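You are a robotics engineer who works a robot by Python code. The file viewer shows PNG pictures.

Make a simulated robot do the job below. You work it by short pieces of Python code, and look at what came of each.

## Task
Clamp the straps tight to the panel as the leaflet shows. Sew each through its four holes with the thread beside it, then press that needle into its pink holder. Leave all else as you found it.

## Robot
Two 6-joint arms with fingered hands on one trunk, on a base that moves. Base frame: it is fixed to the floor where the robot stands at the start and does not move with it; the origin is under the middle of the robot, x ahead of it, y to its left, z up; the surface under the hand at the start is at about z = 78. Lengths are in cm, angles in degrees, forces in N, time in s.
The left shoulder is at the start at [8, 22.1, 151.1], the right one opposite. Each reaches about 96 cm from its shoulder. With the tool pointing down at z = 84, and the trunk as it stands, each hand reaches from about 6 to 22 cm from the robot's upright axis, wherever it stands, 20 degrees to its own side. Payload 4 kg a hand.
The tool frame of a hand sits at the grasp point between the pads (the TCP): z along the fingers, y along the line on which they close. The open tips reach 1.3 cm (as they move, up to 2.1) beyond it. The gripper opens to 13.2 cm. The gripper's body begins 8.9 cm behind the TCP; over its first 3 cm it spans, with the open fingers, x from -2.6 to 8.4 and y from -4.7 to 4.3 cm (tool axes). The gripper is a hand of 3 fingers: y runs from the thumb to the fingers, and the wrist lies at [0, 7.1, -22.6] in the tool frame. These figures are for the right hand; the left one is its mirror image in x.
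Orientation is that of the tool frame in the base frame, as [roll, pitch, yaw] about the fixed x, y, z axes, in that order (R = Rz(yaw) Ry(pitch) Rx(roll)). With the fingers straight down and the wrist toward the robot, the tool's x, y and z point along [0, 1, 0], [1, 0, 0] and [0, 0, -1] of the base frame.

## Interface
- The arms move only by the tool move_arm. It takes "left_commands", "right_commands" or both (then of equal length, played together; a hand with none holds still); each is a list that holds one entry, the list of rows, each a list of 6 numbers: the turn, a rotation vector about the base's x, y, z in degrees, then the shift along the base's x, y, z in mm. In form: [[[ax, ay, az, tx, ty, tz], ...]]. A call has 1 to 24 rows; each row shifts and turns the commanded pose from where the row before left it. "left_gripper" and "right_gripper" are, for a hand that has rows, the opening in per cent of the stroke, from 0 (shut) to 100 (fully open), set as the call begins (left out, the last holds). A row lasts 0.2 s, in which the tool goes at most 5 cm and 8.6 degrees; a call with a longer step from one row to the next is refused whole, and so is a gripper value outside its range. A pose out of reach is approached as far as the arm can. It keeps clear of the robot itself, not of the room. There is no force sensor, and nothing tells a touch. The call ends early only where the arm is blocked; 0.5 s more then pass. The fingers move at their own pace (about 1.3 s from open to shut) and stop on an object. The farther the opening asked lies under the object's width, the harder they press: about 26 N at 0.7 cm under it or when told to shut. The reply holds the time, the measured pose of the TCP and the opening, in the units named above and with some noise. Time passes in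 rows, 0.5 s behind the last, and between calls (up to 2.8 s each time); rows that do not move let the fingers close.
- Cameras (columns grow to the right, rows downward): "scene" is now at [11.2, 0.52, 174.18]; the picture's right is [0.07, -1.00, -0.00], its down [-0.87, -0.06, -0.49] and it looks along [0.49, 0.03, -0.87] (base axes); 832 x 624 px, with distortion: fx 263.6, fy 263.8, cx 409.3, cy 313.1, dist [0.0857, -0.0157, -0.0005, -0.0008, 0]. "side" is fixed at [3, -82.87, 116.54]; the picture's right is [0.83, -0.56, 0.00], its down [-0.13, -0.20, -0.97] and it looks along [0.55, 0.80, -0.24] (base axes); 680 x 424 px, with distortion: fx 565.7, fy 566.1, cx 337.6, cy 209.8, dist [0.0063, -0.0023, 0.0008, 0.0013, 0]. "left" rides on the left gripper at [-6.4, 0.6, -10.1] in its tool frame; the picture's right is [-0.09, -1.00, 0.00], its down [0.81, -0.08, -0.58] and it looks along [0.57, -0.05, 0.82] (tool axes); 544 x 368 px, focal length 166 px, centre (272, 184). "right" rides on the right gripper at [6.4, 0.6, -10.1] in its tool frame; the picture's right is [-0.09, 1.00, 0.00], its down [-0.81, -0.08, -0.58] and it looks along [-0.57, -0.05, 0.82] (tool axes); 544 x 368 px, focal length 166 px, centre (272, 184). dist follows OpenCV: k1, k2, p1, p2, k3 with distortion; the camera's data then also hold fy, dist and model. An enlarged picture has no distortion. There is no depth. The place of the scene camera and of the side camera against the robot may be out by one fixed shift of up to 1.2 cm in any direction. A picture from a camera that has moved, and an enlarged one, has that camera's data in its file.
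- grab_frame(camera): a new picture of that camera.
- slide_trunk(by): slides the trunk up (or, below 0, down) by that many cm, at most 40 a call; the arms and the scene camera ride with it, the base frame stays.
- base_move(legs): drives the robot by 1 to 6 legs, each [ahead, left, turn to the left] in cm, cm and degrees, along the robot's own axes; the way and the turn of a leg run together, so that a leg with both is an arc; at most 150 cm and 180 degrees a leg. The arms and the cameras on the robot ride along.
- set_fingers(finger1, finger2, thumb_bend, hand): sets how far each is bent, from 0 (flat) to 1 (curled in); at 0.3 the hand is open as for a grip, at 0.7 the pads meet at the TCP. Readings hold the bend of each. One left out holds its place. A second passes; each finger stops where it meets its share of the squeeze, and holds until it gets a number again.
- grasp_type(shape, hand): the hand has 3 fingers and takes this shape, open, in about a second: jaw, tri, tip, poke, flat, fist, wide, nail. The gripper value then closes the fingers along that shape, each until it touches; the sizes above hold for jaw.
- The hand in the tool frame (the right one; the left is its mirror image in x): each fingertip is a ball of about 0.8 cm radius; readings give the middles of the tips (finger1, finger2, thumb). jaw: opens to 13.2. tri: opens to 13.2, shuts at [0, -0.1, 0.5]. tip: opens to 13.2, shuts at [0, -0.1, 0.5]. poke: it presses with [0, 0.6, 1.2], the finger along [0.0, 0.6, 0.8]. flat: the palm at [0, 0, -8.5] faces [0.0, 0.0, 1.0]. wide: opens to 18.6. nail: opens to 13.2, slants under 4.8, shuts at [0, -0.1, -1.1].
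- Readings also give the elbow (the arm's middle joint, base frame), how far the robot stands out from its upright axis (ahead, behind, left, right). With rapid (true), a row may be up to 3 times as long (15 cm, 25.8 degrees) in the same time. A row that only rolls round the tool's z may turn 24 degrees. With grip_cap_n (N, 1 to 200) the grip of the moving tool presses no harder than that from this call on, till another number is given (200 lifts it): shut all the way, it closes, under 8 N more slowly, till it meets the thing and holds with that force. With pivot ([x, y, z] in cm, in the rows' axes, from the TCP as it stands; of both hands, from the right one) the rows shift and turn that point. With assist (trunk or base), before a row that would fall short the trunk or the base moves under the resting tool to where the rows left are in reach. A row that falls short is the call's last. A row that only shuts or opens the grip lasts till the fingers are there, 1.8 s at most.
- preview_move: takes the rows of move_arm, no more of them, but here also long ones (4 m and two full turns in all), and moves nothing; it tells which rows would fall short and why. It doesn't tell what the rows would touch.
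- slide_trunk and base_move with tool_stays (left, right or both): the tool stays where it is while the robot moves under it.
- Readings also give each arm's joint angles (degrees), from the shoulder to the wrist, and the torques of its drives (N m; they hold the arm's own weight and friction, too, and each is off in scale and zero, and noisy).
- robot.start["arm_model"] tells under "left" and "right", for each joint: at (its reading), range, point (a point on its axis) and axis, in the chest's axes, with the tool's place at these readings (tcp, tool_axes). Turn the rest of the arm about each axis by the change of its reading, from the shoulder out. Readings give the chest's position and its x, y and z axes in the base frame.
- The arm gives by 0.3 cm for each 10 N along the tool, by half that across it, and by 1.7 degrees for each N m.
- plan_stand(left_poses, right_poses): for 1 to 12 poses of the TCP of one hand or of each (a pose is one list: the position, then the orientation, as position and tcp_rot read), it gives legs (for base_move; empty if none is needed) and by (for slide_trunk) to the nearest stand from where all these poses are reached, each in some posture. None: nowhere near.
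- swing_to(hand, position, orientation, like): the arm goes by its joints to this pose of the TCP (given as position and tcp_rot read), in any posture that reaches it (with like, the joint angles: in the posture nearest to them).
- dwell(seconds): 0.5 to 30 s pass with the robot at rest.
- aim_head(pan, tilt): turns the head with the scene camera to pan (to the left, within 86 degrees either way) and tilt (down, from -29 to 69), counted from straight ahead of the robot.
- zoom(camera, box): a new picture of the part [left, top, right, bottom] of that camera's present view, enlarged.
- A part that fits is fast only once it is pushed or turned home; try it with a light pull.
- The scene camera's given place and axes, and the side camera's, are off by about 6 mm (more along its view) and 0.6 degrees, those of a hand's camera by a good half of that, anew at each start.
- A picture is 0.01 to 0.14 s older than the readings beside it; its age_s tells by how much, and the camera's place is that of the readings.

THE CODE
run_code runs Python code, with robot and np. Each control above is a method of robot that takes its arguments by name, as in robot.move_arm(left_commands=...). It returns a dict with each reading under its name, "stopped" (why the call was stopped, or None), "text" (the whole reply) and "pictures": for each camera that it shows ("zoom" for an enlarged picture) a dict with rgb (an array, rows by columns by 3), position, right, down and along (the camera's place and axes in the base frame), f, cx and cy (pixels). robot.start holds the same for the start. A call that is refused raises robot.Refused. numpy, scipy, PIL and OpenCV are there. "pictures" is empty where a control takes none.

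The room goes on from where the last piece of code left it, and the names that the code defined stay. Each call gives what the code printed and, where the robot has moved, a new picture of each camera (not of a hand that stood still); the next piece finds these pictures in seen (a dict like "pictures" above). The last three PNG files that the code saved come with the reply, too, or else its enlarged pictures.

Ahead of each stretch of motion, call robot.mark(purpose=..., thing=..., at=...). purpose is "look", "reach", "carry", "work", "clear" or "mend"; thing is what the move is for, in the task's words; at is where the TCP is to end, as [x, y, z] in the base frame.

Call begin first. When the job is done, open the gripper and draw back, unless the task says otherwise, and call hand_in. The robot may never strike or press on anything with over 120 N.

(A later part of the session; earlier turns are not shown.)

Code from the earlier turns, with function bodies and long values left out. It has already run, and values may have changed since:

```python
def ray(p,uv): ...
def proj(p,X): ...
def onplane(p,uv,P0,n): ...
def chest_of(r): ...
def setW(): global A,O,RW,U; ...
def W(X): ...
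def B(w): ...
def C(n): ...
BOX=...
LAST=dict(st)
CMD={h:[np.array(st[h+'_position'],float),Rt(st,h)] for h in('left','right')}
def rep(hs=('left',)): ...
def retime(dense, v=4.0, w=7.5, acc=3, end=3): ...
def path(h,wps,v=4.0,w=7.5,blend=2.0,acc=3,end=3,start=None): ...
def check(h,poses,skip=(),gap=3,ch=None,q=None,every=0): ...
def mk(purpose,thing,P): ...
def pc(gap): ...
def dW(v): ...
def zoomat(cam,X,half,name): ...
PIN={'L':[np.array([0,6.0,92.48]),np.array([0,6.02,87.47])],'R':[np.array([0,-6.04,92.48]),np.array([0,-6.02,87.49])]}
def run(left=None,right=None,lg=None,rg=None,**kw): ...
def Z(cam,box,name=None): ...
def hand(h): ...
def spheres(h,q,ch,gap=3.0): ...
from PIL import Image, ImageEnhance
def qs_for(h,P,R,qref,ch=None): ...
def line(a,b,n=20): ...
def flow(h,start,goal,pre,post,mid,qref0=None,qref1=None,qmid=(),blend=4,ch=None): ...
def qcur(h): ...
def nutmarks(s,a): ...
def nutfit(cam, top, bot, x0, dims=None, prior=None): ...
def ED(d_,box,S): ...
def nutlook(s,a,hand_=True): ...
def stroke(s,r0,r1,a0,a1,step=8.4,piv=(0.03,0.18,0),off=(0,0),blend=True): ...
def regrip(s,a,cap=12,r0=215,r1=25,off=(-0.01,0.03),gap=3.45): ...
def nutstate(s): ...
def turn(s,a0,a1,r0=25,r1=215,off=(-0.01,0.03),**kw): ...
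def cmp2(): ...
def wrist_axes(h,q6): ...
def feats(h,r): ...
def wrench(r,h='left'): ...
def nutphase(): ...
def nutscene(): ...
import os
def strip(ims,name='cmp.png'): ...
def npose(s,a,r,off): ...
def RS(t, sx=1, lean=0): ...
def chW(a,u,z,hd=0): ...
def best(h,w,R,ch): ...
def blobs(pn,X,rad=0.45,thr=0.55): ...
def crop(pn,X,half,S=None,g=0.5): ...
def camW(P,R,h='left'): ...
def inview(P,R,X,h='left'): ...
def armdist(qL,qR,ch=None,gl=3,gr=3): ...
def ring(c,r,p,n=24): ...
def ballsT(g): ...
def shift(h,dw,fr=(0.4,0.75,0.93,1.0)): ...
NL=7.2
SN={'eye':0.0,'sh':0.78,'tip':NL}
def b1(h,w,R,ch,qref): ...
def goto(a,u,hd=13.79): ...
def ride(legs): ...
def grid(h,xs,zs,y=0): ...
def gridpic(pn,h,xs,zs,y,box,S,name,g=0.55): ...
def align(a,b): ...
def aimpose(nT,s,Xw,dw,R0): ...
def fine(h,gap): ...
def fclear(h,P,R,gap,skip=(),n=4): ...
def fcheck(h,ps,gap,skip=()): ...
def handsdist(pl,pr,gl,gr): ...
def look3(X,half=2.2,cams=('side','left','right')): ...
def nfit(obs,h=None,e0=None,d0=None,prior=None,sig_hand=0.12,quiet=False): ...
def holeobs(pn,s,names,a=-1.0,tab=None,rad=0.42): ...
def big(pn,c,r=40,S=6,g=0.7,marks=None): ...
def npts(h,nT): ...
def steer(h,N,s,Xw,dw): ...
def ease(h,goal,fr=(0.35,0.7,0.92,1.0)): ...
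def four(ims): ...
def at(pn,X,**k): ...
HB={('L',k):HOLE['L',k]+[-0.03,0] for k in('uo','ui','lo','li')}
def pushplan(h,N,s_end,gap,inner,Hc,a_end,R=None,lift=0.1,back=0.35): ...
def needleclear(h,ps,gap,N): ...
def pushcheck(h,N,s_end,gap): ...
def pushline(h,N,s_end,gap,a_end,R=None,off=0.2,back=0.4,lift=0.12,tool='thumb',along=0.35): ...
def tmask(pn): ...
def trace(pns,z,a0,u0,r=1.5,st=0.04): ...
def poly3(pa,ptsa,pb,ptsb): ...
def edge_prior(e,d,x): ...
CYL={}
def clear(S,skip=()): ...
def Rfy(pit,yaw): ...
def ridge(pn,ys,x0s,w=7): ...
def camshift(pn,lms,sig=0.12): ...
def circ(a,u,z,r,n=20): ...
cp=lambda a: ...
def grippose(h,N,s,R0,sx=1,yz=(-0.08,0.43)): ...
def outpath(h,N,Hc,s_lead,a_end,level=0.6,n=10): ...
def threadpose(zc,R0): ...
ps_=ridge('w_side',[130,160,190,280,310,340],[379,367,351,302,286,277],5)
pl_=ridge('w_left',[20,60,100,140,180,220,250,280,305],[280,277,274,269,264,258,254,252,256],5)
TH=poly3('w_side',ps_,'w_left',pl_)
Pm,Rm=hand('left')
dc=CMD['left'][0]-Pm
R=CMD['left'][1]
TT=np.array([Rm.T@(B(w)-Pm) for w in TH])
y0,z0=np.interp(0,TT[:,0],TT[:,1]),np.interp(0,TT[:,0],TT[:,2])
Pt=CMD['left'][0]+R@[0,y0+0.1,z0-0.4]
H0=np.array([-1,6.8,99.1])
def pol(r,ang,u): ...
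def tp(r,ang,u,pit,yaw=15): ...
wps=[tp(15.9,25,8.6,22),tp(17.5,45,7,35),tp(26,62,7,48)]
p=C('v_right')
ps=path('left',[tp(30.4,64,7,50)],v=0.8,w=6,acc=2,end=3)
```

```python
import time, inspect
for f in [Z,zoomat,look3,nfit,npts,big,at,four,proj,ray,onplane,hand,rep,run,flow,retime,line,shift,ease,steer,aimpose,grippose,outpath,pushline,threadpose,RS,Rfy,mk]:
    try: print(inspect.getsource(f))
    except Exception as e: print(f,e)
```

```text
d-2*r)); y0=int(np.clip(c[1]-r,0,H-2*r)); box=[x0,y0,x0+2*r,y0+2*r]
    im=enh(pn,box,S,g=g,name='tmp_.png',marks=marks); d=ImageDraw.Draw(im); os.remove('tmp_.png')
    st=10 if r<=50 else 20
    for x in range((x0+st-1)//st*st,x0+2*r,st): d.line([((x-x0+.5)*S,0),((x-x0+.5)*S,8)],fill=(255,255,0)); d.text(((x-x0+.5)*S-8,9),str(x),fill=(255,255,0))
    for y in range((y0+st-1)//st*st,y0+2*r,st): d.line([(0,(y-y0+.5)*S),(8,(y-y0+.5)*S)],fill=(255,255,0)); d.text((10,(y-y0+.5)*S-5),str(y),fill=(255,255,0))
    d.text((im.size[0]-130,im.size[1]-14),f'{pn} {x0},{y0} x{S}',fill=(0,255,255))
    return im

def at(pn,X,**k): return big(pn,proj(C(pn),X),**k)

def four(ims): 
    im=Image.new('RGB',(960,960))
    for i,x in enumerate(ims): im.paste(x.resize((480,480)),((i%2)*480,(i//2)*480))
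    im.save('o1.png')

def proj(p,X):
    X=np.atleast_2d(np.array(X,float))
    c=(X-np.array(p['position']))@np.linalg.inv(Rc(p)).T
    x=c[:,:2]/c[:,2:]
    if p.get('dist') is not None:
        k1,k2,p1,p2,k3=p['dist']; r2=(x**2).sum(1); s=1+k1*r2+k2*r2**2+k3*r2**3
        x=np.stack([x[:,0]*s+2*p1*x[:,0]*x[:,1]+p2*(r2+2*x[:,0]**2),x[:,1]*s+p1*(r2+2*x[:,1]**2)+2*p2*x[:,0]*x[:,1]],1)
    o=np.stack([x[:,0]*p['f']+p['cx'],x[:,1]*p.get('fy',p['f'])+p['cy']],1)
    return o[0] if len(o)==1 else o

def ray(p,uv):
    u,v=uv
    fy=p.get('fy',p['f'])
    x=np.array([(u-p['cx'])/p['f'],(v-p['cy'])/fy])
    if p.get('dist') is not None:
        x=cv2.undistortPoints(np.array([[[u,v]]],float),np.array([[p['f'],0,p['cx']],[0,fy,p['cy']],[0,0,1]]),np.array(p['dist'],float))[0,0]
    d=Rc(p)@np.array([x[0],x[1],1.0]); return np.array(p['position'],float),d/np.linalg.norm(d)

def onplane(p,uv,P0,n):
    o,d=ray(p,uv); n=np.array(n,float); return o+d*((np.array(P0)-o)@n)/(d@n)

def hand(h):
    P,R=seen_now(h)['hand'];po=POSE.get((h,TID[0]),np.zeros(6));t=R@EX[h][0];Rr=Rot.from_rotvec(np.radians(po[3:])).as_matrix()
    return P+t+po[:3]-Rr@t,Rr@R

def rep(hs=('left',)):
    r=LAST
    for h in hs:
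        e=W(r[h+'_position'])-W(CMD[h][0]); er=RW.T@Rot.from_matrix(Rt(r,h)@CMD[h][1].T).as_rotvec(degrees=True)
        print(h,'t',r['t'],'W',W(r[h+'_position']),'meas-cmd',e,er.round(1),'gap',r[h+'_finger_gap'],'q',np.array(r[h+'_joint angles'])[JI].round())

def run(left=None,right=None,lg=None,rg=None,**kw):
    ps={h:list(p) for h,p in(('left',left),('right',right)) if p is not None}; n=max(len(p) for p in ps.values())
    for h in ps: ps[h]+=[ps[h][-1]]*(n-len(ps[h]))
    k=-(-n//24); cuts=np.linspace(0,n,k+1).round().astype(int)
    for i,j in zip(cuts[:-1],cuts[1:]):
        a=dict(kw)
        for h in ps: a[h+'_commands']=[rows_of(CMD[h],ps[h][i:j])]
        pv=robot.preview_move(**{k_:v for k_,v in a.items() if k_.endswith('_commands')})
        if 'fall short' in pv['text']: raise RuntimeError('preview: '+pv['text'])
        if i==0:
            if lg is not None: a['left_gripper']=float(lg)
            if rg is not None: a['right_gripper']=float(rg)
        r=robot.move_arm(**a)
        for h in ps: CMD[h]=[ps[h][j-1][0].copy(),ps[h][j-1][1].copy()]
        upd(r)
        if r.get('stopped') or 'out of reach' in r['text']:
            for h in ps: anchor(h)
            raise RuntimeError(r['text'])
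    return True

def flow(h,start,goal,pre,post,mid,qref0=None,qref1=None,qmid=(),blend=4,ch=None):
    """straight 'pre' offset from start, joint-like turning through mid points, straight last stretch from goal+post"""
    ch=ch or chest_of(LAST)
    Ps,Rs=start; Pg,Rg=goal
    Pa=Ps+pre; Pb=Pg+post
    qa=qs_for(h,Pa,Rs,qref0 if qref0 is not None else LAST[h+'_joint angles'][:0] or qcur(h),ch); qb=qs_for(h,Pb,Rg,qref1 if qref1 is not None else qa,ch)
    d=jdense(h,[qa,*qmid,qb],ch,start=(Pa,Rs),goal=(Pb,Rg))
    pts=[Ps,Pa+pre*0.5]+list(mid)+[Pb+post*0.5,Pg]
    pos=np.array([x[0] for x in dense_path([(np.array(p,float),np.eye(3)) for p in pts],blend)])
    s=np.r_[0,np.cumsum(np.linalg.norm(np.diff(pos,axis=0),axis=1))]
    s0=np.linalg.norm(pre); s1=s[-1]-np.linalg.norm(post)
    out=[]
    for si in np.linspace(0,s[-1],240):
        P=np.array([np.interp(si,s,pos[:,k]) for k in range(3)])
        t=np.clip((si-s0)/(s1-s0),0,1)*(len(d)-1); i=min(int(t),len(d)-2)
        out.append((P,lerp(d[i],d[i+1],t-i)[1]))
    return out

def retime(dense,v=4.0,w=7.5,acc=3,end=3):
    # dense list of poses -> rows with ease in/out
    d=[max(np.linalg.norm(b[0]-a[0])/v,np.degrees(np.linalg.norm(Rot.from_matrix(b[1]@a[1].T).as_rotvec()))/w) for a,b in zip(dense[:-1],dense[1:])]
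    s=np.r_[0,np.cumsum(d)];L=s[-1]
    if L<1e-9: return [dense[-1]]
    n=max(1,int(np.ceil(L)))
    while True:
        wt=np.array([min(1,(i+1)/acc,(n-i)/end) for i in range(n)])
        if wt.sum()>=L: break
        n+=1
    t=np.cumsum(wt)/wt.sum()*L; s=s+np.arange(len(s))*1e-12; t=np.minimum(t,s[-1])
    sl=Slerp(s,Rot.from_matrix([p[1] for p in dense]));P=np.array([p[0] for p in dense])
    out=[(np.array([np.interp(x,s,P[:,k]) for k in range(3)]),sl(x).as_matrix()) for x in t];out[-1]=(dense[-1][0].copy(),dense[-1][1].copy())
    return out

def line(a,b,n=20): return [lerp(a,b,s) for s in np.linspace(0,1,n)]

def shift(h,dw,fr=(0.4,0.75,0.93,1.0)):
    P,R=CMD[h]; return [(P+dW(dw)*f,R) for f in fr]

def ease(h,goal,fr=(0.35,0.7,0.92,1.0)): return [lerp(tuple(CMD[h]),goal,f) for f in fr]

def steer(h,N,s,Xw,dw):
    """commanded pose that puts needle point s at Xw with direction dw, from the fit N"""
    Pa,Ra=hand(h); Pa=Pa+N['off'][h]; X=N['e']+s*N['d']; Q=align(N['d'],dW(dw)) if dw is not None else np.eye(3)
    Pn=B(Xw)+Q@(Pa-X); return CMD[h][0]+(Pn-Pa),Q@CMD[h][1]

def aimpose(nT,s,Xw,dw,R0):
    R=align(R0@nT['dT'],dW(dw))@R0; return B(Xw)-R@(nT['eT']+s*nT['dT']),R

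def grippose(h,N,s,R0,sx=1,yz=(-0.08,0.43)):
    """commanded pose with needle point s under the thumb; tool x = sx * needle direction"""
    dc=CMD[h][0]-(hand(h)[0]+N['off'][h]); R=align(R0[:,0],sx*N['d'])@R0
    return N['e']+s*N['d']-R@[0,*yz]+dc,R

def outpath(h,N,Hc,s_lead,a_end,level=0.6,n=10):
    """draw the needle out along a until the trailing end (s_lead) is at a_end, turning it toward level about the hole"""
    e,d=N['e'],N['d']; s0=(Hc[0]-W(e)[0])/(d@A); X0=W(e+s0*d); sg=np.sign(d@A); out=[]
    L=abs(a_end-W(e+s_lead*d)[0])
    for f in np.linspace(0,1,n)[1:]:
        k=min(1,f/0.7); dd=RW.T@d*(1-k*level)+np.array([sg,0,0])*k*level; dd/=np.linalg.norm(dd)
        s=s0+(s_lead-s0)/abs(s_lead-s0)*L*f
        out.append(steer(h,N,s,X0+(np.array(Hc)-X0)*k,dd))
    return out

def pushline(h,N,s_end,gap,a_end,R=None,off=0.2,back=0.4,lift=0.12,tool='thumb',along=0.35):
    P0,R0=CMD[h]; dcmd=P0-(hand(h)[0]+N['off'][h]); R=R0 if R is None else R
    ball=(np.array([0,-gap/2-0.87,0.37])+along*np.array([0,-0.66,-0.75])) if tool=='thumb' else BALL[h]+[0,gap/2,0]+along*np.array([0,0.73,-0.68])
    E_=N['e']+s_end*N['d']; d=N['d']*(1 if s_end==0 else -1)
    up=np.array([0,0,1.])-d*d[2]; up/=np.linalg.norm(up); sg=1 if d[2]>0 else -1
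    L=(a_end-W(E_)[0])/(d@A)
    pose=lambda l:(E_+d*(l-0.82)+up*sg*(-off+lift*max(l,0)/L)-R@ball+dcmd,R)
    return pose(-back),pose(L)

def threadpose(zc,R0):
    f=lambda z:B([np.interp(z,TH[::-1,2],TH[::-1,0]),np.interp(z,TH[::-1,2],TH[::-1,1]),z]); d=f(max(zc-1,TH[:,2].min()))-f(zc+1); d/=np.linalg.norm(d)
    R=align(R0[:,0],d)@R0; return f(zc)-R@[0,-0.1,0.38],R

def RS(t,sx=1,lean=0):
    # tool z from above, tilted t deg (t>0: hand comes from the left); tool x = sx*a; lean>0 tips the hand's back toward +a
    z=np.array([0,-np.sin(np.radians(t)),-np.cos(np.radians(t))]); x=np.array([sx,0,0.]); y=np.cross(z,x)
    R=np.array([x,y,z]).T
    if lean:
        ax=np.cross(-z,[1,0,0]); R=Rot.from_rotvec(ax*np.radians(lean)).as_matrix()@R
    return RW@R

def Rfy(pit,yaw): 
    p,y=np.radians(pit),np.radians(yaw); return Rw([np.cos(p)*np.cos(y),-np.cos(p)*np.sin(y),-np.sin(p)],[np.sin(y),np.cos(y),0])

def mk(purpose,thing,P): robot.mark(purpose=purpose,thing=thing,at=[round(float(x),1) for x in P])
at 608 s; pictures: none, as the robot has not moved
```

```python
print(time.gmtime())
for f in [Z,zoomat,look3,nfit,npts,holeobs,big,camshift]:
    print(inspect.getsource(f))
look3([2.5,6.6,100.5],5,('scene','side','right','left'))
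```

```text
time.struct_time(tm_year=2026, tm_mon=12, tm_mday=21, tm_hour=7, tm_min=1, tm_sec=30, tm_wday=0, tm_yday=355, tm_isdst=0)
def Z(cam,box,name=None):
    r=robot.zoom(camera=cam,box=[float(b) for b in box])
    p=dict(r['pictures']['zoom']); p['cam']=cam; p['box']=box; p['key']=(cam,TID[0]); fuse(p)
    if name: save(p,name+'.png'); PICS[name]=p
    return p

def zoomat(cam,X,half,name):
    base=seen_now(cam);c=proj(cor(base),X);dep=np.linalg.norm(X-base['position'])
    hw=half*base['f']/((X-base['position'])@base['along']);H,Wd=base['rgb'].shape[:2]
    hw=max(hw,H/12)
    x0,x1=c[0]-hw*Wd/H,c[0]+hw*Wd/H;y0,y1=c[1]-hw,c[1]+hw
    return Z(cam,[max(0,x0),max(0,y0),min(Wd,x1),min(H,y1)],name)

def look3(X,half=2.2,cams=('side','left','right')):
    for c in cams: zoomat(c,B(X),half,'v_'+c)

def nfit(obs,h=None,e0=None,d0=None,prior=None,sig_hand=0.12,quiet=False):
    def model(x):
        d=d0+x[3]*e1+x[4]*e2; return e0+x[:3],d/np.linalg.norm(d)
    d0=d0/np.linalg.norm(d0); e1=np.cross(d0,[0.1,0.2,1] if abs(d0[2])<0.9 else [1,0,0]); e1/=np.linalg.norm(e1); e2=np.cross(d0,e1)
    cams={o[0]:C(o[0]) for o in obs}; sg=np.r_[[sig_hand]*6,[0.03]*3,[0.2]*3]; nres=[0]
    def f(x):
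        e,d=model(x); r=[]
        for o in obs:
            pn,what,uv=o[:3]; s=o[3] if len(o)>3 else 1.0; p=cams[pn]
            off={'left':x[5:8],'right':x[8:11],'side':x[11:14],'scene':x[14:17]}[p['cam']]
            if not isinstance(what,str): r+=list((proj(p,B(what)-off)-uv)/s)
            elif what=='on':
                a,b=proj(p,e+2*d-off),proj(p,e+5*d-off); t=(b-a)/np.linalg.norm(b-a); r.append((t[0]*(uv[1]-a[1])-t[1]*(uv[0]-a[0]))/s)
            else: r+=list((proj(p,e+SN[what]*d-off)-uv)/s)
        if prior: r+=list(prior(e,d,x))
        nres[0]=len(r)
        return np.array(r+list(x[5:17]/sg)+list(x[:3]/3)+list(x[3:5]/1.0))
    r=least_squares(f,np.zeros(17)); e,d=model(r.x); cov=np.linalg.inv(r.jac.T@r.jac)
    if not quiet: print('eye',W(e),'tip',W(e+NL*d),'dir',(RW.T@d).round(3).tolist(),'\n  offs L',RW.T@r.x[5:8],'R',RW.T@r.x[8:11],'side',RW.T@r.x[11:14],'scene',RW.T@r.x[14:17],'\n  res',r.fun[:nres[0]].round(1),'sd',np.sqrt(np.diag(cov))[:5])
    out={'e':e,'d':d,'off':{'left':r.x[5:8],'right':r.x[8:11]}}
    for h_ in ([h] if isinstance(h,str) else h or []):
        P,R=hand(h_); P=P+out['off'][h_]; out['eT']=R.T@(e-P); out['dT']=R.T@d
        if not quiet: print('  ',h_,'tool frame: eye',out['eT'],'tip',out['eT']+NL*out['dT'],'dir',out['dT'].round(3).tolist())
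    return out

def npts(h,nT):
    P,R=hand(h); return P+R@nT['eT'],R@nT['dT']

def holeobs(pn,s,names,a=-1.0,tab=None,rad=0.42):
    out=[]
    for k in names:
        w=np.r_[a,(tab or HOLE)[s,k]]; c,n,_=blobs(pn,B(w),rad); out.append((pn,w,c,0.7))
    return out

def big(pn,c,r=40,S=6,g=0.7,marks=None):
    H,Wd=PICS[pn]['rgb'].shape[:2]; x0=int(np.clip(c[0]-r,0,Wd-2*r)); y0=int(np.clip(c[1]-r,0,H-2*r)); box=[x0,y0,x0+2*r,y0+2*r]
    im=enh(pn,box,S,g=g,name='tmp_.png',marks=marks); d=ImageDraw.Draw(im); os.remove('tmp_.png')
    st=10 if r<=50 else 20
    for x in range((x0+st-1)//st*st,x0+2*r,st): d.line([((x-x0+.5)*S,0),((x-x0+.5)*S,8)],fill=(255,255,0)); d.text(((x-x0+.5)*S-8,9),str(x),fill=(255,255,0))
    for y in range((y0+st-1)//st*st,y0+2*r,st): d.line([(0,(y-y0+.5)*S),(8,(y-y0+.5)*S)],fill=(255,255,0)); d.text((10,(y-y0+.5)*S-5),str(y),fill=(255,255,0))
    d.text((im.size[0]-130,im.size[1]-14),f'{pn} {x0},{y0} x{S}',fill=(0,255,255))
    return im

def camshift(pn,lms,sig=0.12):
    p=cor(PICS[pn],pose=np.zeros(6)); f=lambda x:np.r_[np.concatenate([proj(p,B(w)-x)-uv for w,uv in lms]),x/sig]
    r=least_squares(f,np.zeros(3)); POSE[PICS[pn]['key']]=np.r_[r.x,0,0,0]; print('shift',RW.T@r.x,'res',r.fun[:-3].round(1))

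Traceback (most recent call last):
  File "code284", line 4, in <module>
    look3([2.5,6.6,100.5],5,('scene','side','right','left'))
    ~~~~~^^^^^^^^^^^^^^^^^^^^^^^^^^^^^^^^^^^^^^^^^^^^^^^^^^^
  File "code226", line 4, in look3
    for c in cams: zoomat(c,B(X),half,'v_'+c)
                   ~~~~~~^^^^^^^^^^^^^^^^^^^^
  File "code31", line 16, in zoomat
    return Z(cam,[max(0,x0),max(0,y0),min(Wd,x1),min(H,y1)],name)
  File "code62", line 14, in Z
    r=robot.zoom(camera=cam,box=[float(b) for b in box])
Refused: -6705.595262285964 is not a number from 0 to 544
at 613 s; pictures: v_scene.png, v_side.png, v_right.png
```

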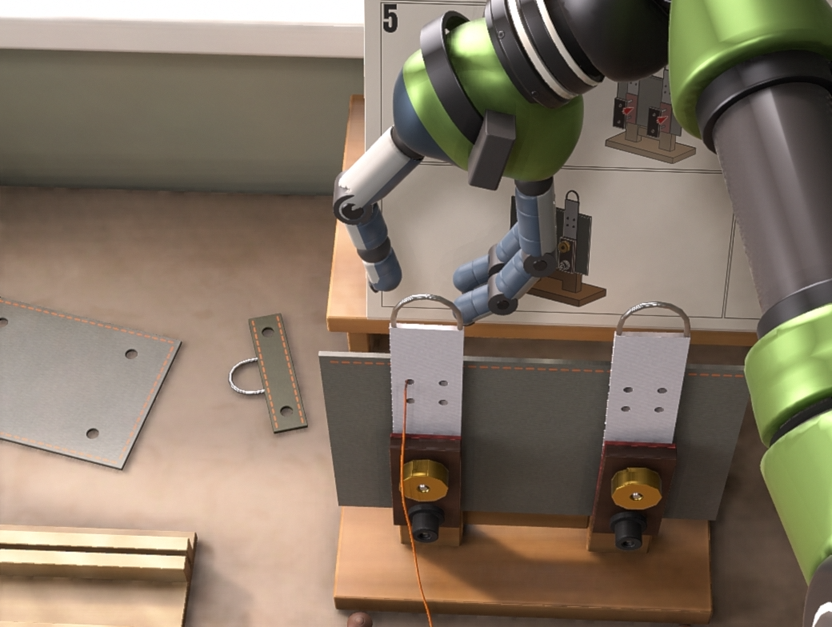

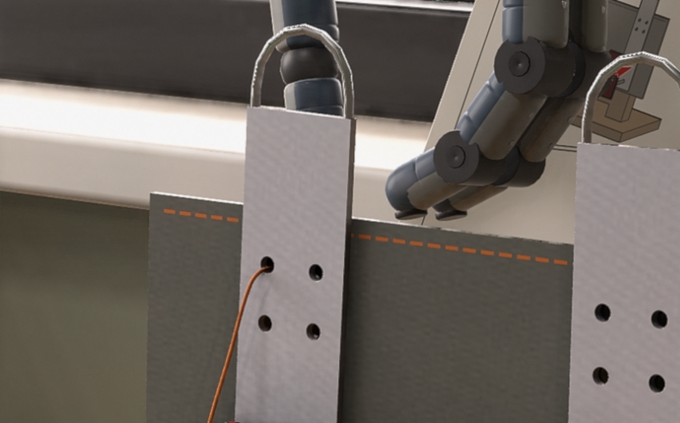

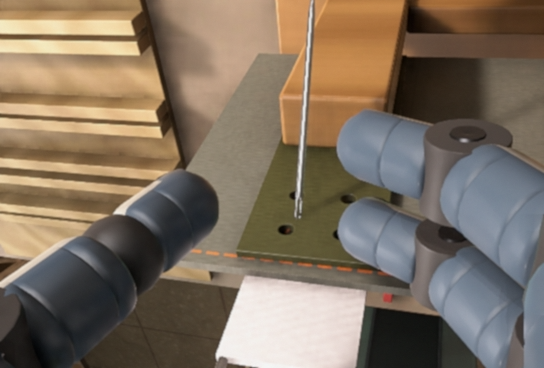

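```python
r=robot.grab_frame(camera='right'); p=r['pictures']['right']; Image.fromarray(p['rgb']).resize((1088,736)).save('o1.png')
Z('right',[245,140,335,201],'v_right')
r=robot.grab_frame(camera='side'); Image.fromarray(r['pictures']['side']['rgb']).resize((1360,848)).save('o2.png')
print(W(C('v_right')['position']), RW.T@C('v_right')['along'])
```

```text
[ 11.18   2.95 111.47] [-0.69  0.24 -0.69]
at 616 s; pictures: o1.png, v_right.png, o2.png
```

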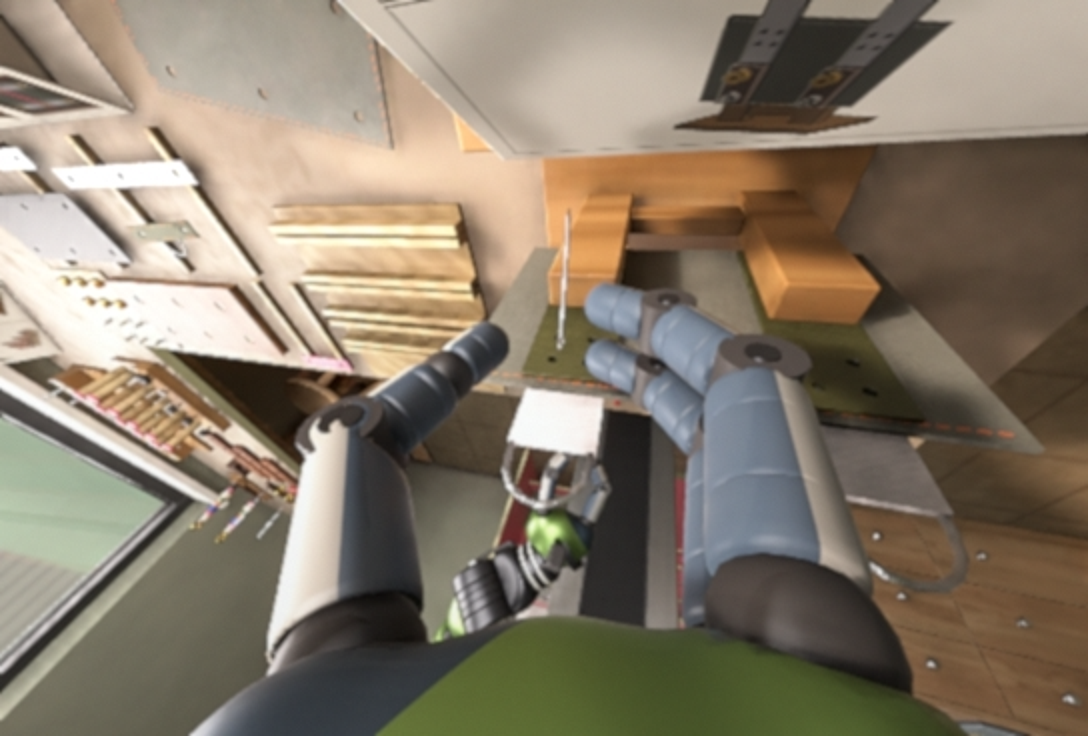

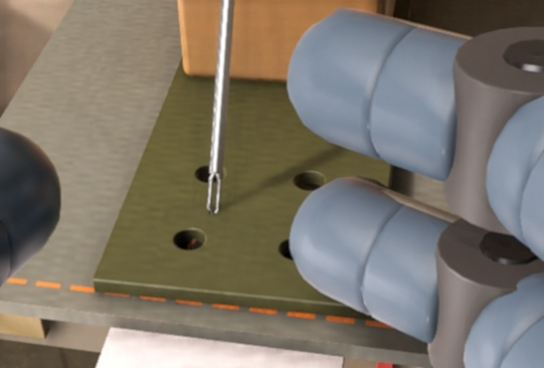

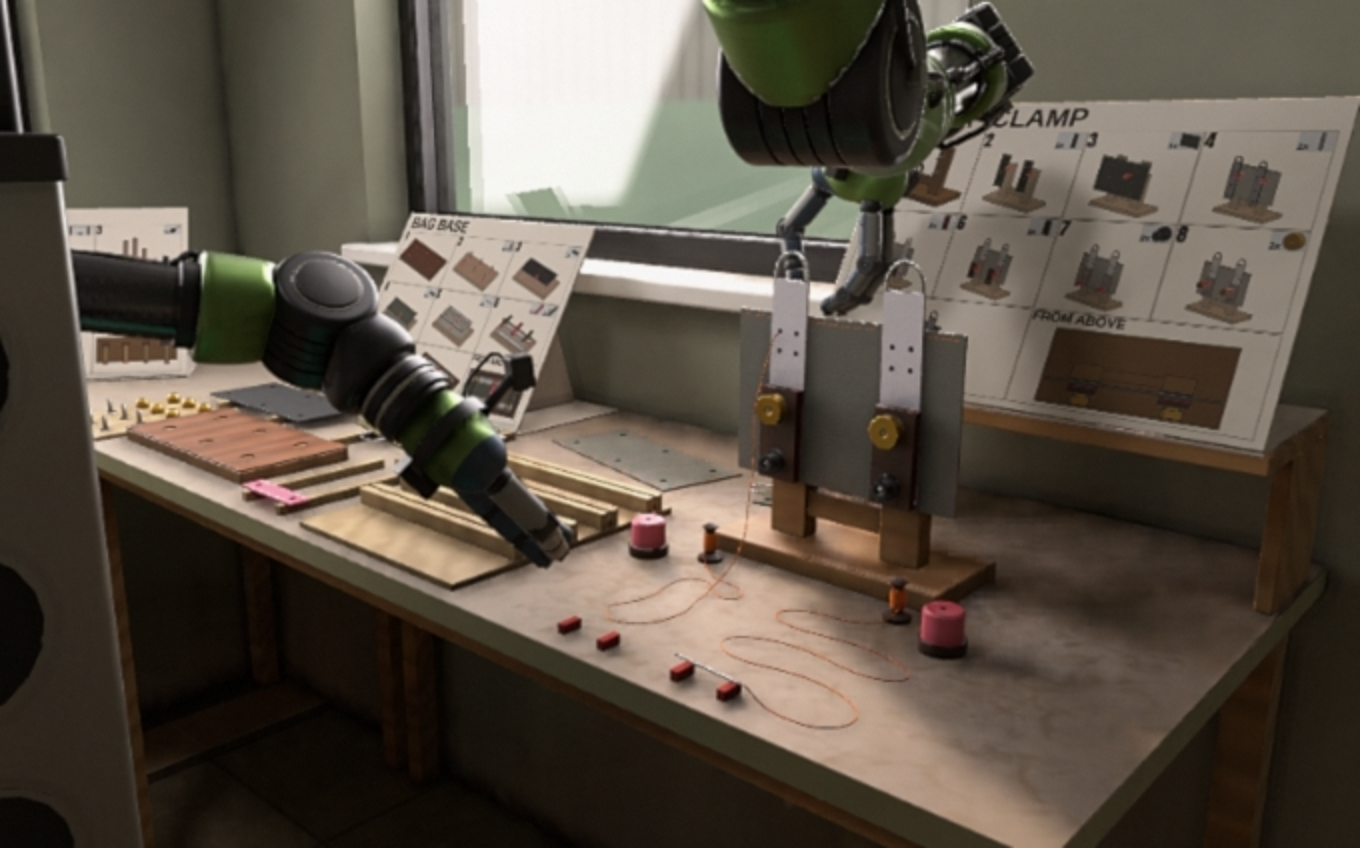

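```python
Z('right',[245,90,335,151],'v_r2')
Z('right',[245,140,335,201],'v_right')
four([big('v_right',(205,215),40),big('v_right',(205,215),80,3),big('v_r2',(230,90),40),big('v_r2',(230,180),80,3)])
print(SN,HB)
for k in ('uo','lo','li','ui'): print(k,proj(C('v_right'),B(np.r_[-0.2,HB['L',k] if ('L',k) in HB else HB[list(HB)[0]]])))
```

```text
{'eye': 0.0, 'sh': 0.78, 'tip': 7.2} {('L', 'uo'): array([ 6.7 , 99.27]), ('L', 'ui'): array([ 4.91, 99.23]), ('L', 'lo'): array([ 6.73, 97.47]), ('L', 'li'): array([ 4.93, 97.43])}
uo [188.49 234.46]
lo [209.97 169.26]
li [308.59 177.05]
ui [293.34 244.35]
at 619 s; pictures: v_r2.png, v_right.png, o1.png
```

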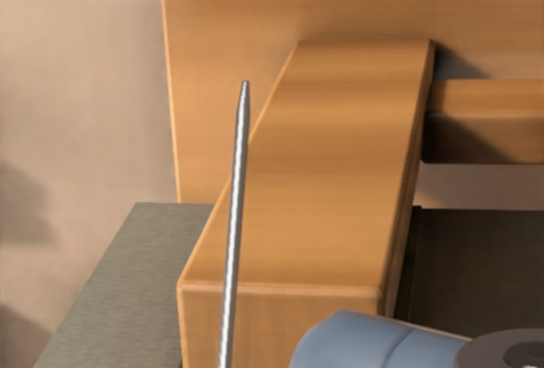

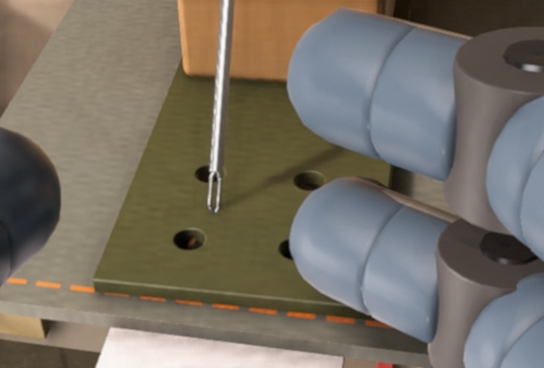

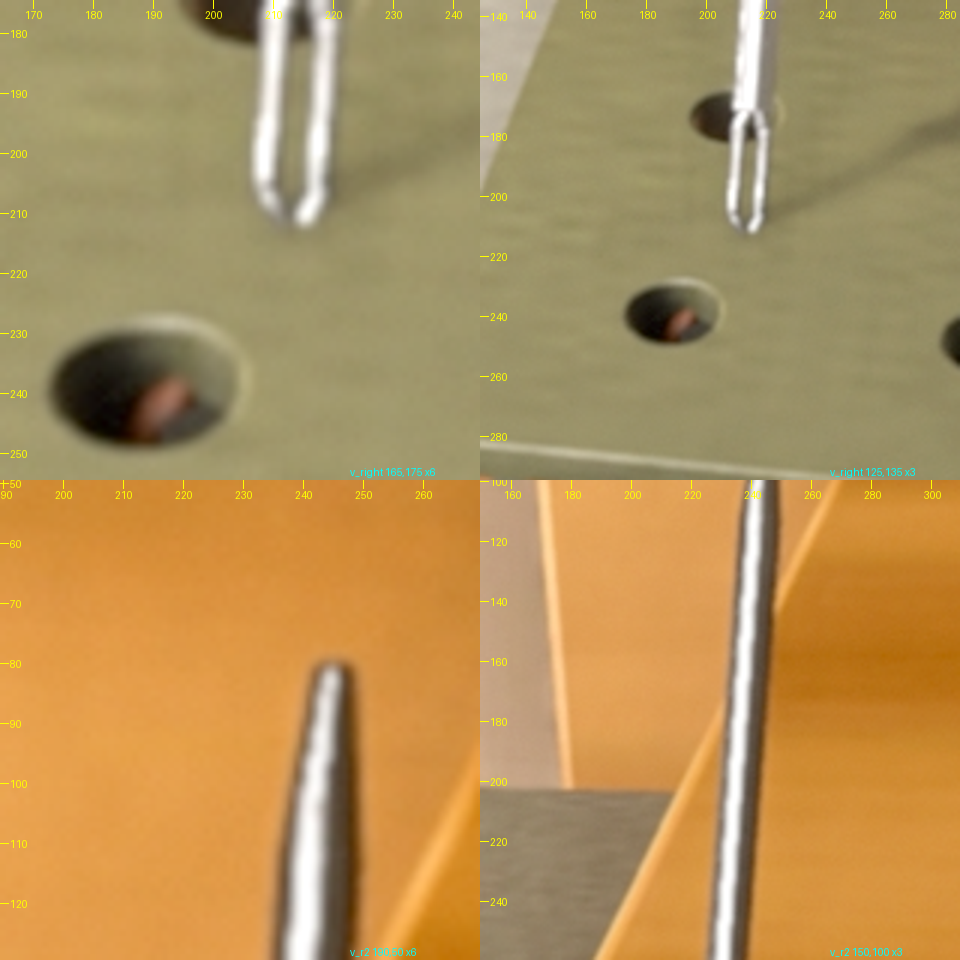

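```python
obs=[('v_right',np.r_[-0.2,HB['L','uo']],(190,238),1.0),('v_right',np.r_[-0.2,HB['L','lo']],(210,173),1.5),('v_right',np.r_[-0.2,HB['L','li']],(310,180),1.0),
     ('v_right','eye',(213,212),1.0),('v_right','sh',(215,171),1.0),('v_r2','tip',(245,80),1.0),('v_r2','on',(234.5,250)),('v_right','on',(226,20))]
for a0 in (-0.2,-0.1,0.1):
  for dz in (-0.5,0.2):
    N=nfit(obs,None,B([-0.1,6.4,98.6]),dW([0.9,0,dz]),prior=lambda e,d,x:[(W(e)[0]-a0)/0.02])
```

```text
eye [-0.2   6.46 98.59] tip [ 5.62  6.54 94.36] dir [0.809, 0.011, -0.588] 
  offs L [-0.  0.  0.] R [ 0.07  0.02 -0.  ] side [0. 0. 0.] scene [0. 0. 0.] 
  res [-0.1 -0.2  0.8 -0.3 -0.4  0.4 -0.6  1.8  0.8 -1.8  0.6  0.   1.9 -1.1 -0.2] sd [0.02 0.02 0.03 0.01 0.02]
eye [-0.21  6.48 98.46] tip [ 6.95  5.71 98.33] dir [0.994, -0.107, -0.018] 
  offs L [-0.  0. -0.] R [0.1  0.01 0.03] side [0. 0. 0.] scene [0. 0. 0.] 
  res [ 0.  -0.2  0.8 -0.2 -0.6  0.5 -0.3 -3.   0.4  3.4  0.6 -0.5  1.9 -1.1 -0.3] sd [0.02 0.02 0.03 0.01 0.02]
eye [-0.1   6.43 98.71] tip [ 5.61  6.54 94.33] dir [0.794, 0.016, -0.608] 
  offs L [ 0.  0. -0.] R [0.08 0.02 0.  ] side [0. 0. 0.] scene [0. 0. 0.] 
  res [-0.1 -0.2  0.8 -0.3 -0.4  0.4 -0.6  2.   0.8 -2.1  0.6  0.   1.9 -1.1 -0.2] sd [0.02 0.02 0.03 0.01 0.02]
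eye [-0.11  6.45 98.57] tip [ 7.05  5.65 98.62] dir [0.994, -0.112, 0.008] 
  offs L [ 0. -0. -0.] R [0.1  0.01 0.03] side [0. 0. 0.] scene [0. 0. 0.] 
  res [ 0.  -0.2  0.9 -0.2 -0.6  0.5 -0.3 -3.3  0.3  3.7  0.6 -0.5  1.9 -1.1 -0.3] sd [0.02 0.02 0.03 0.01 0.02]
eye [ 0.1   6.36 98.94] tip [ 5.61  6.54 94.32] dir [0.766, 0.025, -0.643] 
  offs L [-0.  0.  0.] R [0.08 0.02 0.01] side [0. 0. 0.] scene [0. 0. 0.] 
  res [-0.1 -0.2  0.8 -0.3 -0.4  0.4 -0.7  2.4  0.8 -2.5  0.6  0.1  1.9 -1.1 -0.2] sd [0.02 0.02 0.03 0.01 0.02]
eye [ 0.09  6.39 98.78] tip [ 7.23  5.53 99.18] dir [0.991, -0.12, 0.054] 
  offs L [-0.  0. -0.] R [0.11 0.01 0.03] side [0. 0. 0.] scene [0. 0. 0.] 
  res [ 0.  -0.2  0.9 -0.2 -0.6  0.5 -0.2 -3.7  0.3  4.1  0.6 -0.5  1.9 -1.1 -0.3] sd [0.02 0.02 0.03 0.01 0.02]
at 619 s; pictures: none, as the robot has not moved
```

```python
N=nfit(obs,None,B([-0.1,6.4,98.6]),dW([0.9,0,-0.5]),prior=lambda e,d,x:[(W(e)[0]+0.2)/0.05])
print(BOX.keys() if isinstance(BOX,dict) else BOX); print(CYL)
def Rn(d,t,sx=1):
    # tool x = sx*d; hand's back tilted t deg from 'above the needle' toward the left (t>0) 
    d=np.array(d,float); d/=np.linalg.norm(d); up=np.array([0,0,1.])-d*d[2]; up/=np.linalg.norm(up); lf=np.cross(up,d)
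    z=-(np.cos(np.radians(t))*up+np.sin(np.radians(t))*lf); x=sx*d
    return np.array([x,np.cross(z,x),z]).T
ch=chest_of(LAST)
for s in (5.2,5.6):
  for t in (55,65,75,85,95,105):
    R=Rn(N['d'],t); P=N['e']+s*N['d']-R@[0,-0.08,0.43]
    out=[]
    for dz in (0,-8,-15):
        c2=(ch[0]+[0,0,dz],ch[1]); out.append(b1('left',W(P),R,c2,qcur('left')))
    print(s,t,W(P).round(1),out,fclear('left',P,R,2.0,n=3))
```

```text
eye [-0.22  6.46 98.57] tip [ 5.62  6.53 94.36] dir [0.812, 0.01, -0.584] 
  offs L [-0.  0. -0.] R [ 0.07  0.02 -0.  ] side [0. 0. 0.] scene [0. 0. 0.] 
  res [-0.1 -0.2  0.8 -0.3 -0.4  0.4 -0.6  1.7  0.8 -1.8  0.6  0.   1.9 -1.1 -0.4] sd [0.05 0.02 0.06 0.01 0.02]
dict_keys(['table', 'standbase', 'postL', 'postR', 'shelf', 'holdL', 'holdR', 'spoolL', 'spoolR', 'rack', 'wall', 'gL', 'gR', 'pan', 'sR', 'sL', 'redR', 'redL'])
{'nutL': (np.float64(5.983865327104307), np.float64(92.48003752738823), 1.4, -3.56, -2.0), 'capL': (np.float64(5.990402498830766), np.float64(87.4494983623904), 0.85, -3.7, -2.0), 'flL': (np.float64(5.990402498830766), np.float64(87.4494983623904), 1.2, -2.95, -2.0), 'nutR': (np.float64(-6.039797879604567), np.float64(92.49590196838228), 1.4, -3.56, -2.0), 'capR': (np.float64(-6.0300740995811255), np.float64(87.49407051721195), 0.85, -3.7, -2.0), 'flR': (np.float64(-6.0300740995811255), np.float64(87.49407051721195), 1.2, -2.95, -2.0)}
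5.2 55 [ 4.2  6.8 95.8] [None, None, None] [(-2.1, 'leaflet', 'box'), (0.2, 'postL', 'thumb'), (2.4, 'gL', 'thumb')]
5.2 65 [ 4.1  6.9 95.7] [None, None, None] [(0.1, 'postL', 'thumb'), (1.2, 'leaflet', 'hub'), (2.3, 'gL', 'thumb')]
5.2 75 [ 4.1  6.9 95.7] [None, None, None] [(-0.1, 'postL', 'thumb'), (1.3, 'leaflet', 'hub'), (1.8, 'pan', 'thumb')]
5.2 85 [ 4.1  6.9 95.6] [None, (10, [6, 51, 20, 44, -105, -81]), None] [(-0.4, 'postL', 'thumb'), (1.1, 'pan', 'thumb'), (1.3, 'leaflet', 'hub')]
5.2 95 [ 4.   7.  95.6] [None, (11, [7, 46, 24, 53, -104, -80]), (0, [7, 39, 50, 59, -115, -64])] [(-0.7, 'postL', 'thumb'), (0.2, 'pan', 'thumb'), (1.3, 'gL', 'thumb')]
5.2 105 [ 4.   7.  95.5] [None, (13, [8, 42, 25, 62, -102, -81]), (5, [8, 34, 52, 67, -110, -63])] [(-0.9, 'postL', 'thumb'), (-0.3, 'pan', 'thumb'), (0.7, 'gL', 'thumb')]
5.6 55 [ 4.5  6.8 95.6] [None, None, None] [(-2.5, 'leaflet', 'box'), (0.5, 'postL', 'thumb'), (2.1, 'shelf', 'fing')]
5.6 65 [ 4.5  6.9 95.5] [None, None, None] [(0.4, 'postL', 'thumb'), (0.8, 'leaflet', 'hub'), (2.2, 'shelf', 'fing')]
5.6 75 [ 4.4  6.9 95.5] [None, None, None] [(0.2, 'postL', 'thumb'), (0.9, 'leaflet', 'hub'), (2.1, 'pan', 'thumb')]
5.6 85 [ 4.4  6.9 95.4] [None, None, None] [(-0.1, 'postL', 'thumb'), (0.9, 'leaflet', 'hub'), (1.4, 'pan', 'thumb')]
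5.6 95 [ 4.3  7.  95.3] [None, (12, [7, 51, 14, 52, -101, -85]), (1, [7, 40, 48, 58, -114, -65])] [(-0.4, 'postL', 'thumb'), (0.6, 'pan', 'thumb'), (1.0, 'leaflet', 'hub')]
5.6 105 [ 4.3  7.  95.3] [None, (15, [8, 46, 17, 62, -100, -85]), (6, [8, 35, 50, 67, -109, -64])] [(-0.8, 'postL', 'thumb'), (0.1, 'pan', 'thumb'), (0.9, 'gL', 'thumb')]
at 619 s; pictures: none, as the robot has not moved
```

```python
ch=chest_of(LAST)
for s in (5.6,):
 for dr in (0,12,24):
  dd=dW([np.cos(np.radians(dr)),0,-np.sin(np.radians(dr))])
  for t in (55,65,75,85):
    R=Rn(dd,t); P=N['e']+s*N['d']-R@[0,-0.08,0.43]
    out=[]
    for dz in (0,-6):
        c2=(ch[0]+[0,0,dz],ch[1]); out.append(b1('left',W(P),R,c2,[6,51,20,44,-105,-81]))
    print(s,dr,t,W(P).round(1),out,fclear('left',P,R,2.0,n=3))
```

```text
5.6 0 55 [ 4.3  6.8 95.6] [(23, [-1, 33, 60, 15, -92, -88]), (13, [-1, 33, 70, 15, -102, -86])] [(1.4, 'postL', 'thumb'), (2.0, 'leaflet', 'thumb'), (2.1, 'shelf', 'thumb')]
5.6 0 65 [ 4.3  6.9 95.6] [(26, [2, 33, 54, 25, -89, -93]), (17, [2, 33, 65, 25, -98, -88])] [(1.4, 'leaflet', 'thumb'), (1.4, 'postL', 'thumb'), (2.0, 'shelf', 'thumb')]
5.6 0 75 [ 4.3  6.9 95.5] [(30, [4, 35, 45, 35, -85, -99]), (21, [4, 33, 59, 35, -94, -92])] [(0.9, 'leaflet', 'thumb'), (1.4, 'postL', 'thumb'), (2.0, 'shelf', 'thumb')]
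5.6 0 85 [ 4.3  6.9 95.4] [(26, [6, 41, 28, 46, -80, -109]), (24, [6, 34, 50, 45, -91, -98])] [(0.4, 'leaflet', 'thumb'), (1.4, 'postL', 'thumb'), (1.9, 'shelf', 'thumb')]
5.6 12 55 [ 4.4  6.8 95.6] [(19, [-1, 42, 43, 15, -96, -87]), (8, [-1, 41, 55, 16, -107, -84])] [(0.3, 'leaflet', 'box'), (1.1, 'postL', 'thumb'), (2.4, 'shelf', 'thumb')]
5.6 12 65 [ 4.4  6.9 95.5] [(23, [2, 43, 37, 25, -92, -91]), (11, [2, 40, 53, 25, -104, -85])] [(1.1, 'postL', 'thumb'), (1.8, 'leaflet', 'thumb'), (2.4, 'shelf', 'thumb')]
5.6 12 75 [ 4.4  6.9 95.5] [(24, [4, 45, 26, 34, -87, -97]), (15, [4, 39, 48, 35, -100, -88])] [(1.0, 'postL', 'thumb'), (1.5, 'leaflet', 'thumb'), (2.4, 'shelf', 'thumb')]
5.6 12 85 [ 4.3  6.9 95.4] [None, (19, [6, 40, 41, 44, -96, -92])] [(0.9, 'postL', 'thumb'), (1.2, 'leaflet', 'thumb'), (2.4, 'shelf', 'thumb')]
5.6 24 55 [ 4.5  6.8 95.6] [None, (8, [-1, 52, 32, 16, -107, -84])] [(-1.3, 'leaflet', 'box'), (0.8, 'postL', 'thumb'), (2.5, 'shelf', 'fing')]
5.6 24 65 [ 4.4  6.9 95.5] [None, (10, [2, 50, 32, 25, -105, -85])] [(0.7, 'postL', 'thumb'), (1.8, 'leaflet', 'hub'), (2.7, 'shelf', 'fing')]
5.6 24 75 [ 4.4  6.9 95.5] [None, (13, [4, 48, 30, 34, -102, -86])] [(0.6, 'postL', 'thumb'), (1.8, 'leaflet', 'hub'), (2.7, 'pan', 'thumb')]
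5.6 24 85 [ 4.4  6.9 95.4] [None, (17, [6, 48, 24, 43, -98, -90])] [(0.4, 'postL', 'thumb'), (1.8, 'leaflet', 'hub'), (2.1, 'pan', 'thumb')]
at 619 s; pictures: none, as the robot has not moved
```

```python
ch=chest_of(LAST)
dd=lambda dr,yaw=0:dW([np.cos(np.radians(dr))*np.cos(np.radians(yaw)),np.cos(np.radians(dr))*np.sin(np.radians(yaw)),-np.sin(np.radians(dr))])
for dr,t,yw in ((17,66,0),(17,66,5),(20,66,8),(22,68,10)):
    R=Rn(dd(dr,yw),t); P=N['e']+5.6*N['d']-R@[0,-0.08,0.43]
    print(dr,t,yw,'needle in tool',(R.T@N['d']).round(2),b1('left',W(P),R,ch,[6,51,20,44,-105,-81]),fclear('left',P,R,2.2,n=3))
# hand-over search
Hc=np.array([-0.2,6.7,99.27]); res=[]
for el in (40,50):
  for yw in (20,35,50):
    d=dd(-el,yw); e=B(Hc)+32*d
    if W(e+NL*d)[0]>23: print('wall',el,yw,W(e+NL*d)); continue
    for tl in (45,70,95):
        RL=Rn(d,tl); PL=e+5.6*d-RL@[0,-0.08,0.43]; bl=b1('left',W(PL),RL,ch,[6,51,20,44,-90,-81])
        print(el,yw,'L',tl,W(PL).round(1),bl,clear(spheres('left',np.array(bl[1],float),ch))[:1] if bl else None)
    for tr in (-30,-55,-80,-105):
        RR=Rn(d,tr,-1); PR=e+1.5*d-RR@[0,-0.08,0.43]; br=b1('right',W(PR),RR,ch,qcur('right'))
        print(el,yw,'  R',tr,br,clear(spheres('right',np.array(br[1],float),ch))[:1] if br else None)
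```

```text
17 66 0 needle in tool [ 0.95 -0.3   0.12] (20, [2, 50, 22, 25, -90, -92]) [(0.9, 'postL', 'thumb'), (2.0, 'leaflet', 'thumb'), (2.5, 'shelf', 'thumb')]
17 66 5 needle in tool [ 0.94 -0.27  0.19] (21, [2, 42, 37, 27, -94, -85]) [(0.7, 'postL', 'thumb'), (2.1, 'leaflet', 'fing'), (2.6, 'shelf', 'thumb')]
20 66 8 needle in tool [ 0.96 -0.21  0.21] (20, [3, 42, 37, 28, -95, -81]) [(0.5, 'postL', 'thumb'), (2.0, 'leaflet', 'fing'), (2.5, 'pan', 'thumb')]
22 68 10 needle in tool [ 0.96 -0.17  0.21] (19, [3, 41, 37, 30, -96, -80]) [(0.4, 'postL', 'thumb'), (1.9, 'leaflet', 'fing'), (2.2, 'pan', 'thumb')]
wall 40 20 [ 28.02  16.97 124.47]
wall 40 35 [ 24.4   23.92 124.47]
40 50 L 45 [ 18.   28.7 123.7] (16, [3, 39, 93, -24, -99, -56]) [(4.8, 'wall', 'tip')]
40 50 L 70 [ 17.9  28.9 123.6] (35, [13, 32, 96, 3, -80, -63]) [(5.5, 'wall', 'tip')]
40 50 L 95 [ 18.   29.  123.5] (52, [20, 31, 85, 36, -63, -82]) [(4.7, 'wall', 'tip')]
40 50   R -30 None None
40 50   R -55 None None
40 50   R -80 None None
40 50   R -105 None None
wall 50 20 [ 23.48  15.32 129.3 ]
50 35 L 45 [ 19.2  20.6 128.3] (25, [-2, 40, 96, -23, -90, -65]) [(3.7, 'wall', 'tip')]
50 35 L 70 [ 19.2  20.8 128.2] (40, [8, 36, 95, 9, -75, -75]) [(3.6, 'wall', 'tip')]
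50 35 L 95 [ 19.3  20.9 128.1] (51, [15, 38, 79, 44, -64, -97]) [(3.1, 'wall', 'tip')]
50 35   R -30 (48, [-24, 54, 63, -1, -67, -97]) [(3.9, 'wall', 'finger')]
50 35   R -55 (30, [-17, 67, 32, 34, -60, -122]) [(1.6, 'leaflet', 'finger')]
50 35   R -80 None None
50 35   R -105 None None
50 50 L 45 [ 15.   25.2 128.3] (16, [-3, 36, 105, -34, -99, -58]) [(7.9, 'wall', 'tip')]
50 50 L 70 [ 14.9  25.3 128.2] (34, [8, 29, 108, -4, -81, -64]) [(8.1, 'wall', 'tip')]
50 50 L 95 [ 15.   25.5 128.1] (48, [17, 27, 99, 30, -64, -81]) [(7.7, 'wall', 'tip')]
50 50   R -30 (49, [-25, 56, 60, 10, -66, -110]) [(5.8, 'wall', 'finger')]
50 50   R -55 None None
50 50   R -80 None None
50 50   R -105 None None
at 619 s; pictures: none, as the robot has not moved
```

```python
RG=Rn(dd(17,1),66); PG=N['e']+5.6*N['d']-RG@[0,-0.08,0.43]; Ppre=PG-RG[:,2]*5.0
dL=flow('left',tuple(CMD['left']),(Ppre,RG),dW([0,0.5,2.0]),-RG[:,2]*2.5,[B([-16,16,95]),B([-3,18.5,99.5])],qref1=[2,42,37,27,-94,-85])
pL=retime(dL,4.2,8.0)
RRw=RS(-25,1,5); PRw=B([3.2,1.0,106.0])
pR=retime(line(tuple(CMD['right']),(PRw,RRw)),1.2,3)
qL=check('left',pL,gap=2.2,every=4); qR=check('right',pR,gap=2.9); fcheck('left',pL,2.2); fcheck('right',pR,2.9)
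print(len(pL),len(pR),handsdist((PG,RG),(PRw,RRw),2.2,2.9),handsdist((PG+[0,0,3.5],Rn(dd(0),66)),(PRw,RRw),0.2,2.9),armdist(qL,qR))
```

```text
0 [-28.7   7.6  87.6] [-19. -38. 119.  51. -52.  57.] [(7.7, 'table', 'tip'), (13.9, 'rack', 'tip')]
   4 [-23.5  11.3  91.7] [ -0. -33. 122.  46. -76.  26.] [(11.9, 'table', 'tip'), (12.2, 'rack', 'tip')]
   8 [-16.5  15.4  94.7] [ 14. -19. 117.  40. -98.  -8.] [(12.7, 'holdL', 'tip'), (13.2, 'rack', 'tip')]
   12 [-8.4 17.5 97.6] [  17.    2.  102.   34. -111.  -39.] [(8.3, 'pan', 'tip'), (9.7, 'sL', 'tip')]
   16 [ 0.5 17.  99.3] [  13.   27.   70.   28. -112.  -71.] [(4.6, 'pan', 'tip'), (6.8, 'gL', 'tip')]
   20 [ 4.9 11.5 97.5] [  6.  48.  29.  24. -96. -93.] [(2.7, 'leaflet', 'tip'), (3.2, 'shelf', 'tip')]
left 21 rows; ikerr 0.0 joint margin (np.float64(1.2), 14, array([  16.,   14.,   89.,   31., -114.,  -55.])) max step 18 end q [  6.  48.  29.  24. -96. -93.] 
   clear [(2.7, 'leaflet', 'tip', 20), (3.2, 'shelf', 'tip', 20), (3.8, 'pan', 'tip', 20), (6.3, 'gL', 'tip', 17)]
right 7 rows; ikerr 0.0 joint margin (np.float64(20.6), 6, array([ -7.,  36.,  70.,  65., -94., 110.])) max step 2 end q [ -7.  36.  70.  65. -94. 110.] 
   clear [(1.8, 'pan', 'tip', 0), (1.8, 'sR', 'finger', 5), (1.9, 'gL', 'tip', 0), (1.9, 'sL', 'tip', 0)]
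  fine left [(2.7, 'leaflet', 'fing', 20), (3.2, 'shelf', 'thumb', 20), (3.8, 'pan', 'fing', 20), (3.8, 'postL', 'thumb', 20), (4.1, 'gL', 'fing', 20)]
  fine right [(1.6, 'sR', 'hub', 5), (1.8, 'pan', 'fing', 0), (1.9, 'gL', 'fing', 0), (1.9, 'sL', 'fing', 0), (4.2, 'gR', 'hub', 3)]
21 7 (np.float64(5.6), 'hub', 'thumb') (np.float64(3.9), 'fing', 'thumb') (np.float64(7.6), 'tip', 'tip')
at 619 s; pictures: none, as the robot has not moved
```

```python
dL=flow('left',tuple(CMD['left']),(Ppre,RG),dW([0,0.3,2.0]),-RG[:,2]*1.5,[B([-16,11.5,97]),B([-3,15.5,102])],qref1=[2,42,37,27,-94,-85])
pL=retime(dL,4.2,8.0); qL=check('left',pL,gap=2.2); fcheck('left',pL,2.2)
mk('mend','left needle',Ppre)
run(left=pL,right=pR,lg=pc(2.2)); rep(('left','right'))
look3([3,6.5,96.5],4,('left','right'))
```

```text
left 21 rows; ikerr 0.0 joint margin (np.float64(-0.4), 14, array([  12.,   12.,   96.,   33., -115.,  -48.])) max step 17 end q [  6.  48.  29.  24. -96. -93.] 
   clear [(2.7, 'leaflet', 'tip', 20), (2.7, 'pan', 'tip', 17), (3.2, 'shelf', 'tip', 20), (4.5, 'gL', 'tip', 17)]
  fine left [(2.5, 'pan', 'fing', 17), (2.7, 'leaflet', 'fing', 20), (3.2, 'shelf', 'thumb', 20), (3.8, 'postL', 'thumb', 20), (4.1, 'gL', 'fing', 20)]
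left t 624.8 W [ 4.99 11.51 97.46] meas-cmd [ 0.08  0.05 -0.02] [-0.2 -0.   0.1] gap 2.16 q [  6.  45.  36.  25. -99. -91.]
right t 624.8 W [  3.22   0.94 105.93] meas-cmd [ 0.02 -0.06 -0.07] [-0.2 -0.1  0.1] gap 2.93 q [ -7.  35.  72.  65. -95. 111.]
at 625 s; pictures: scene, right, left, side, v_left.png, v_right.png
```

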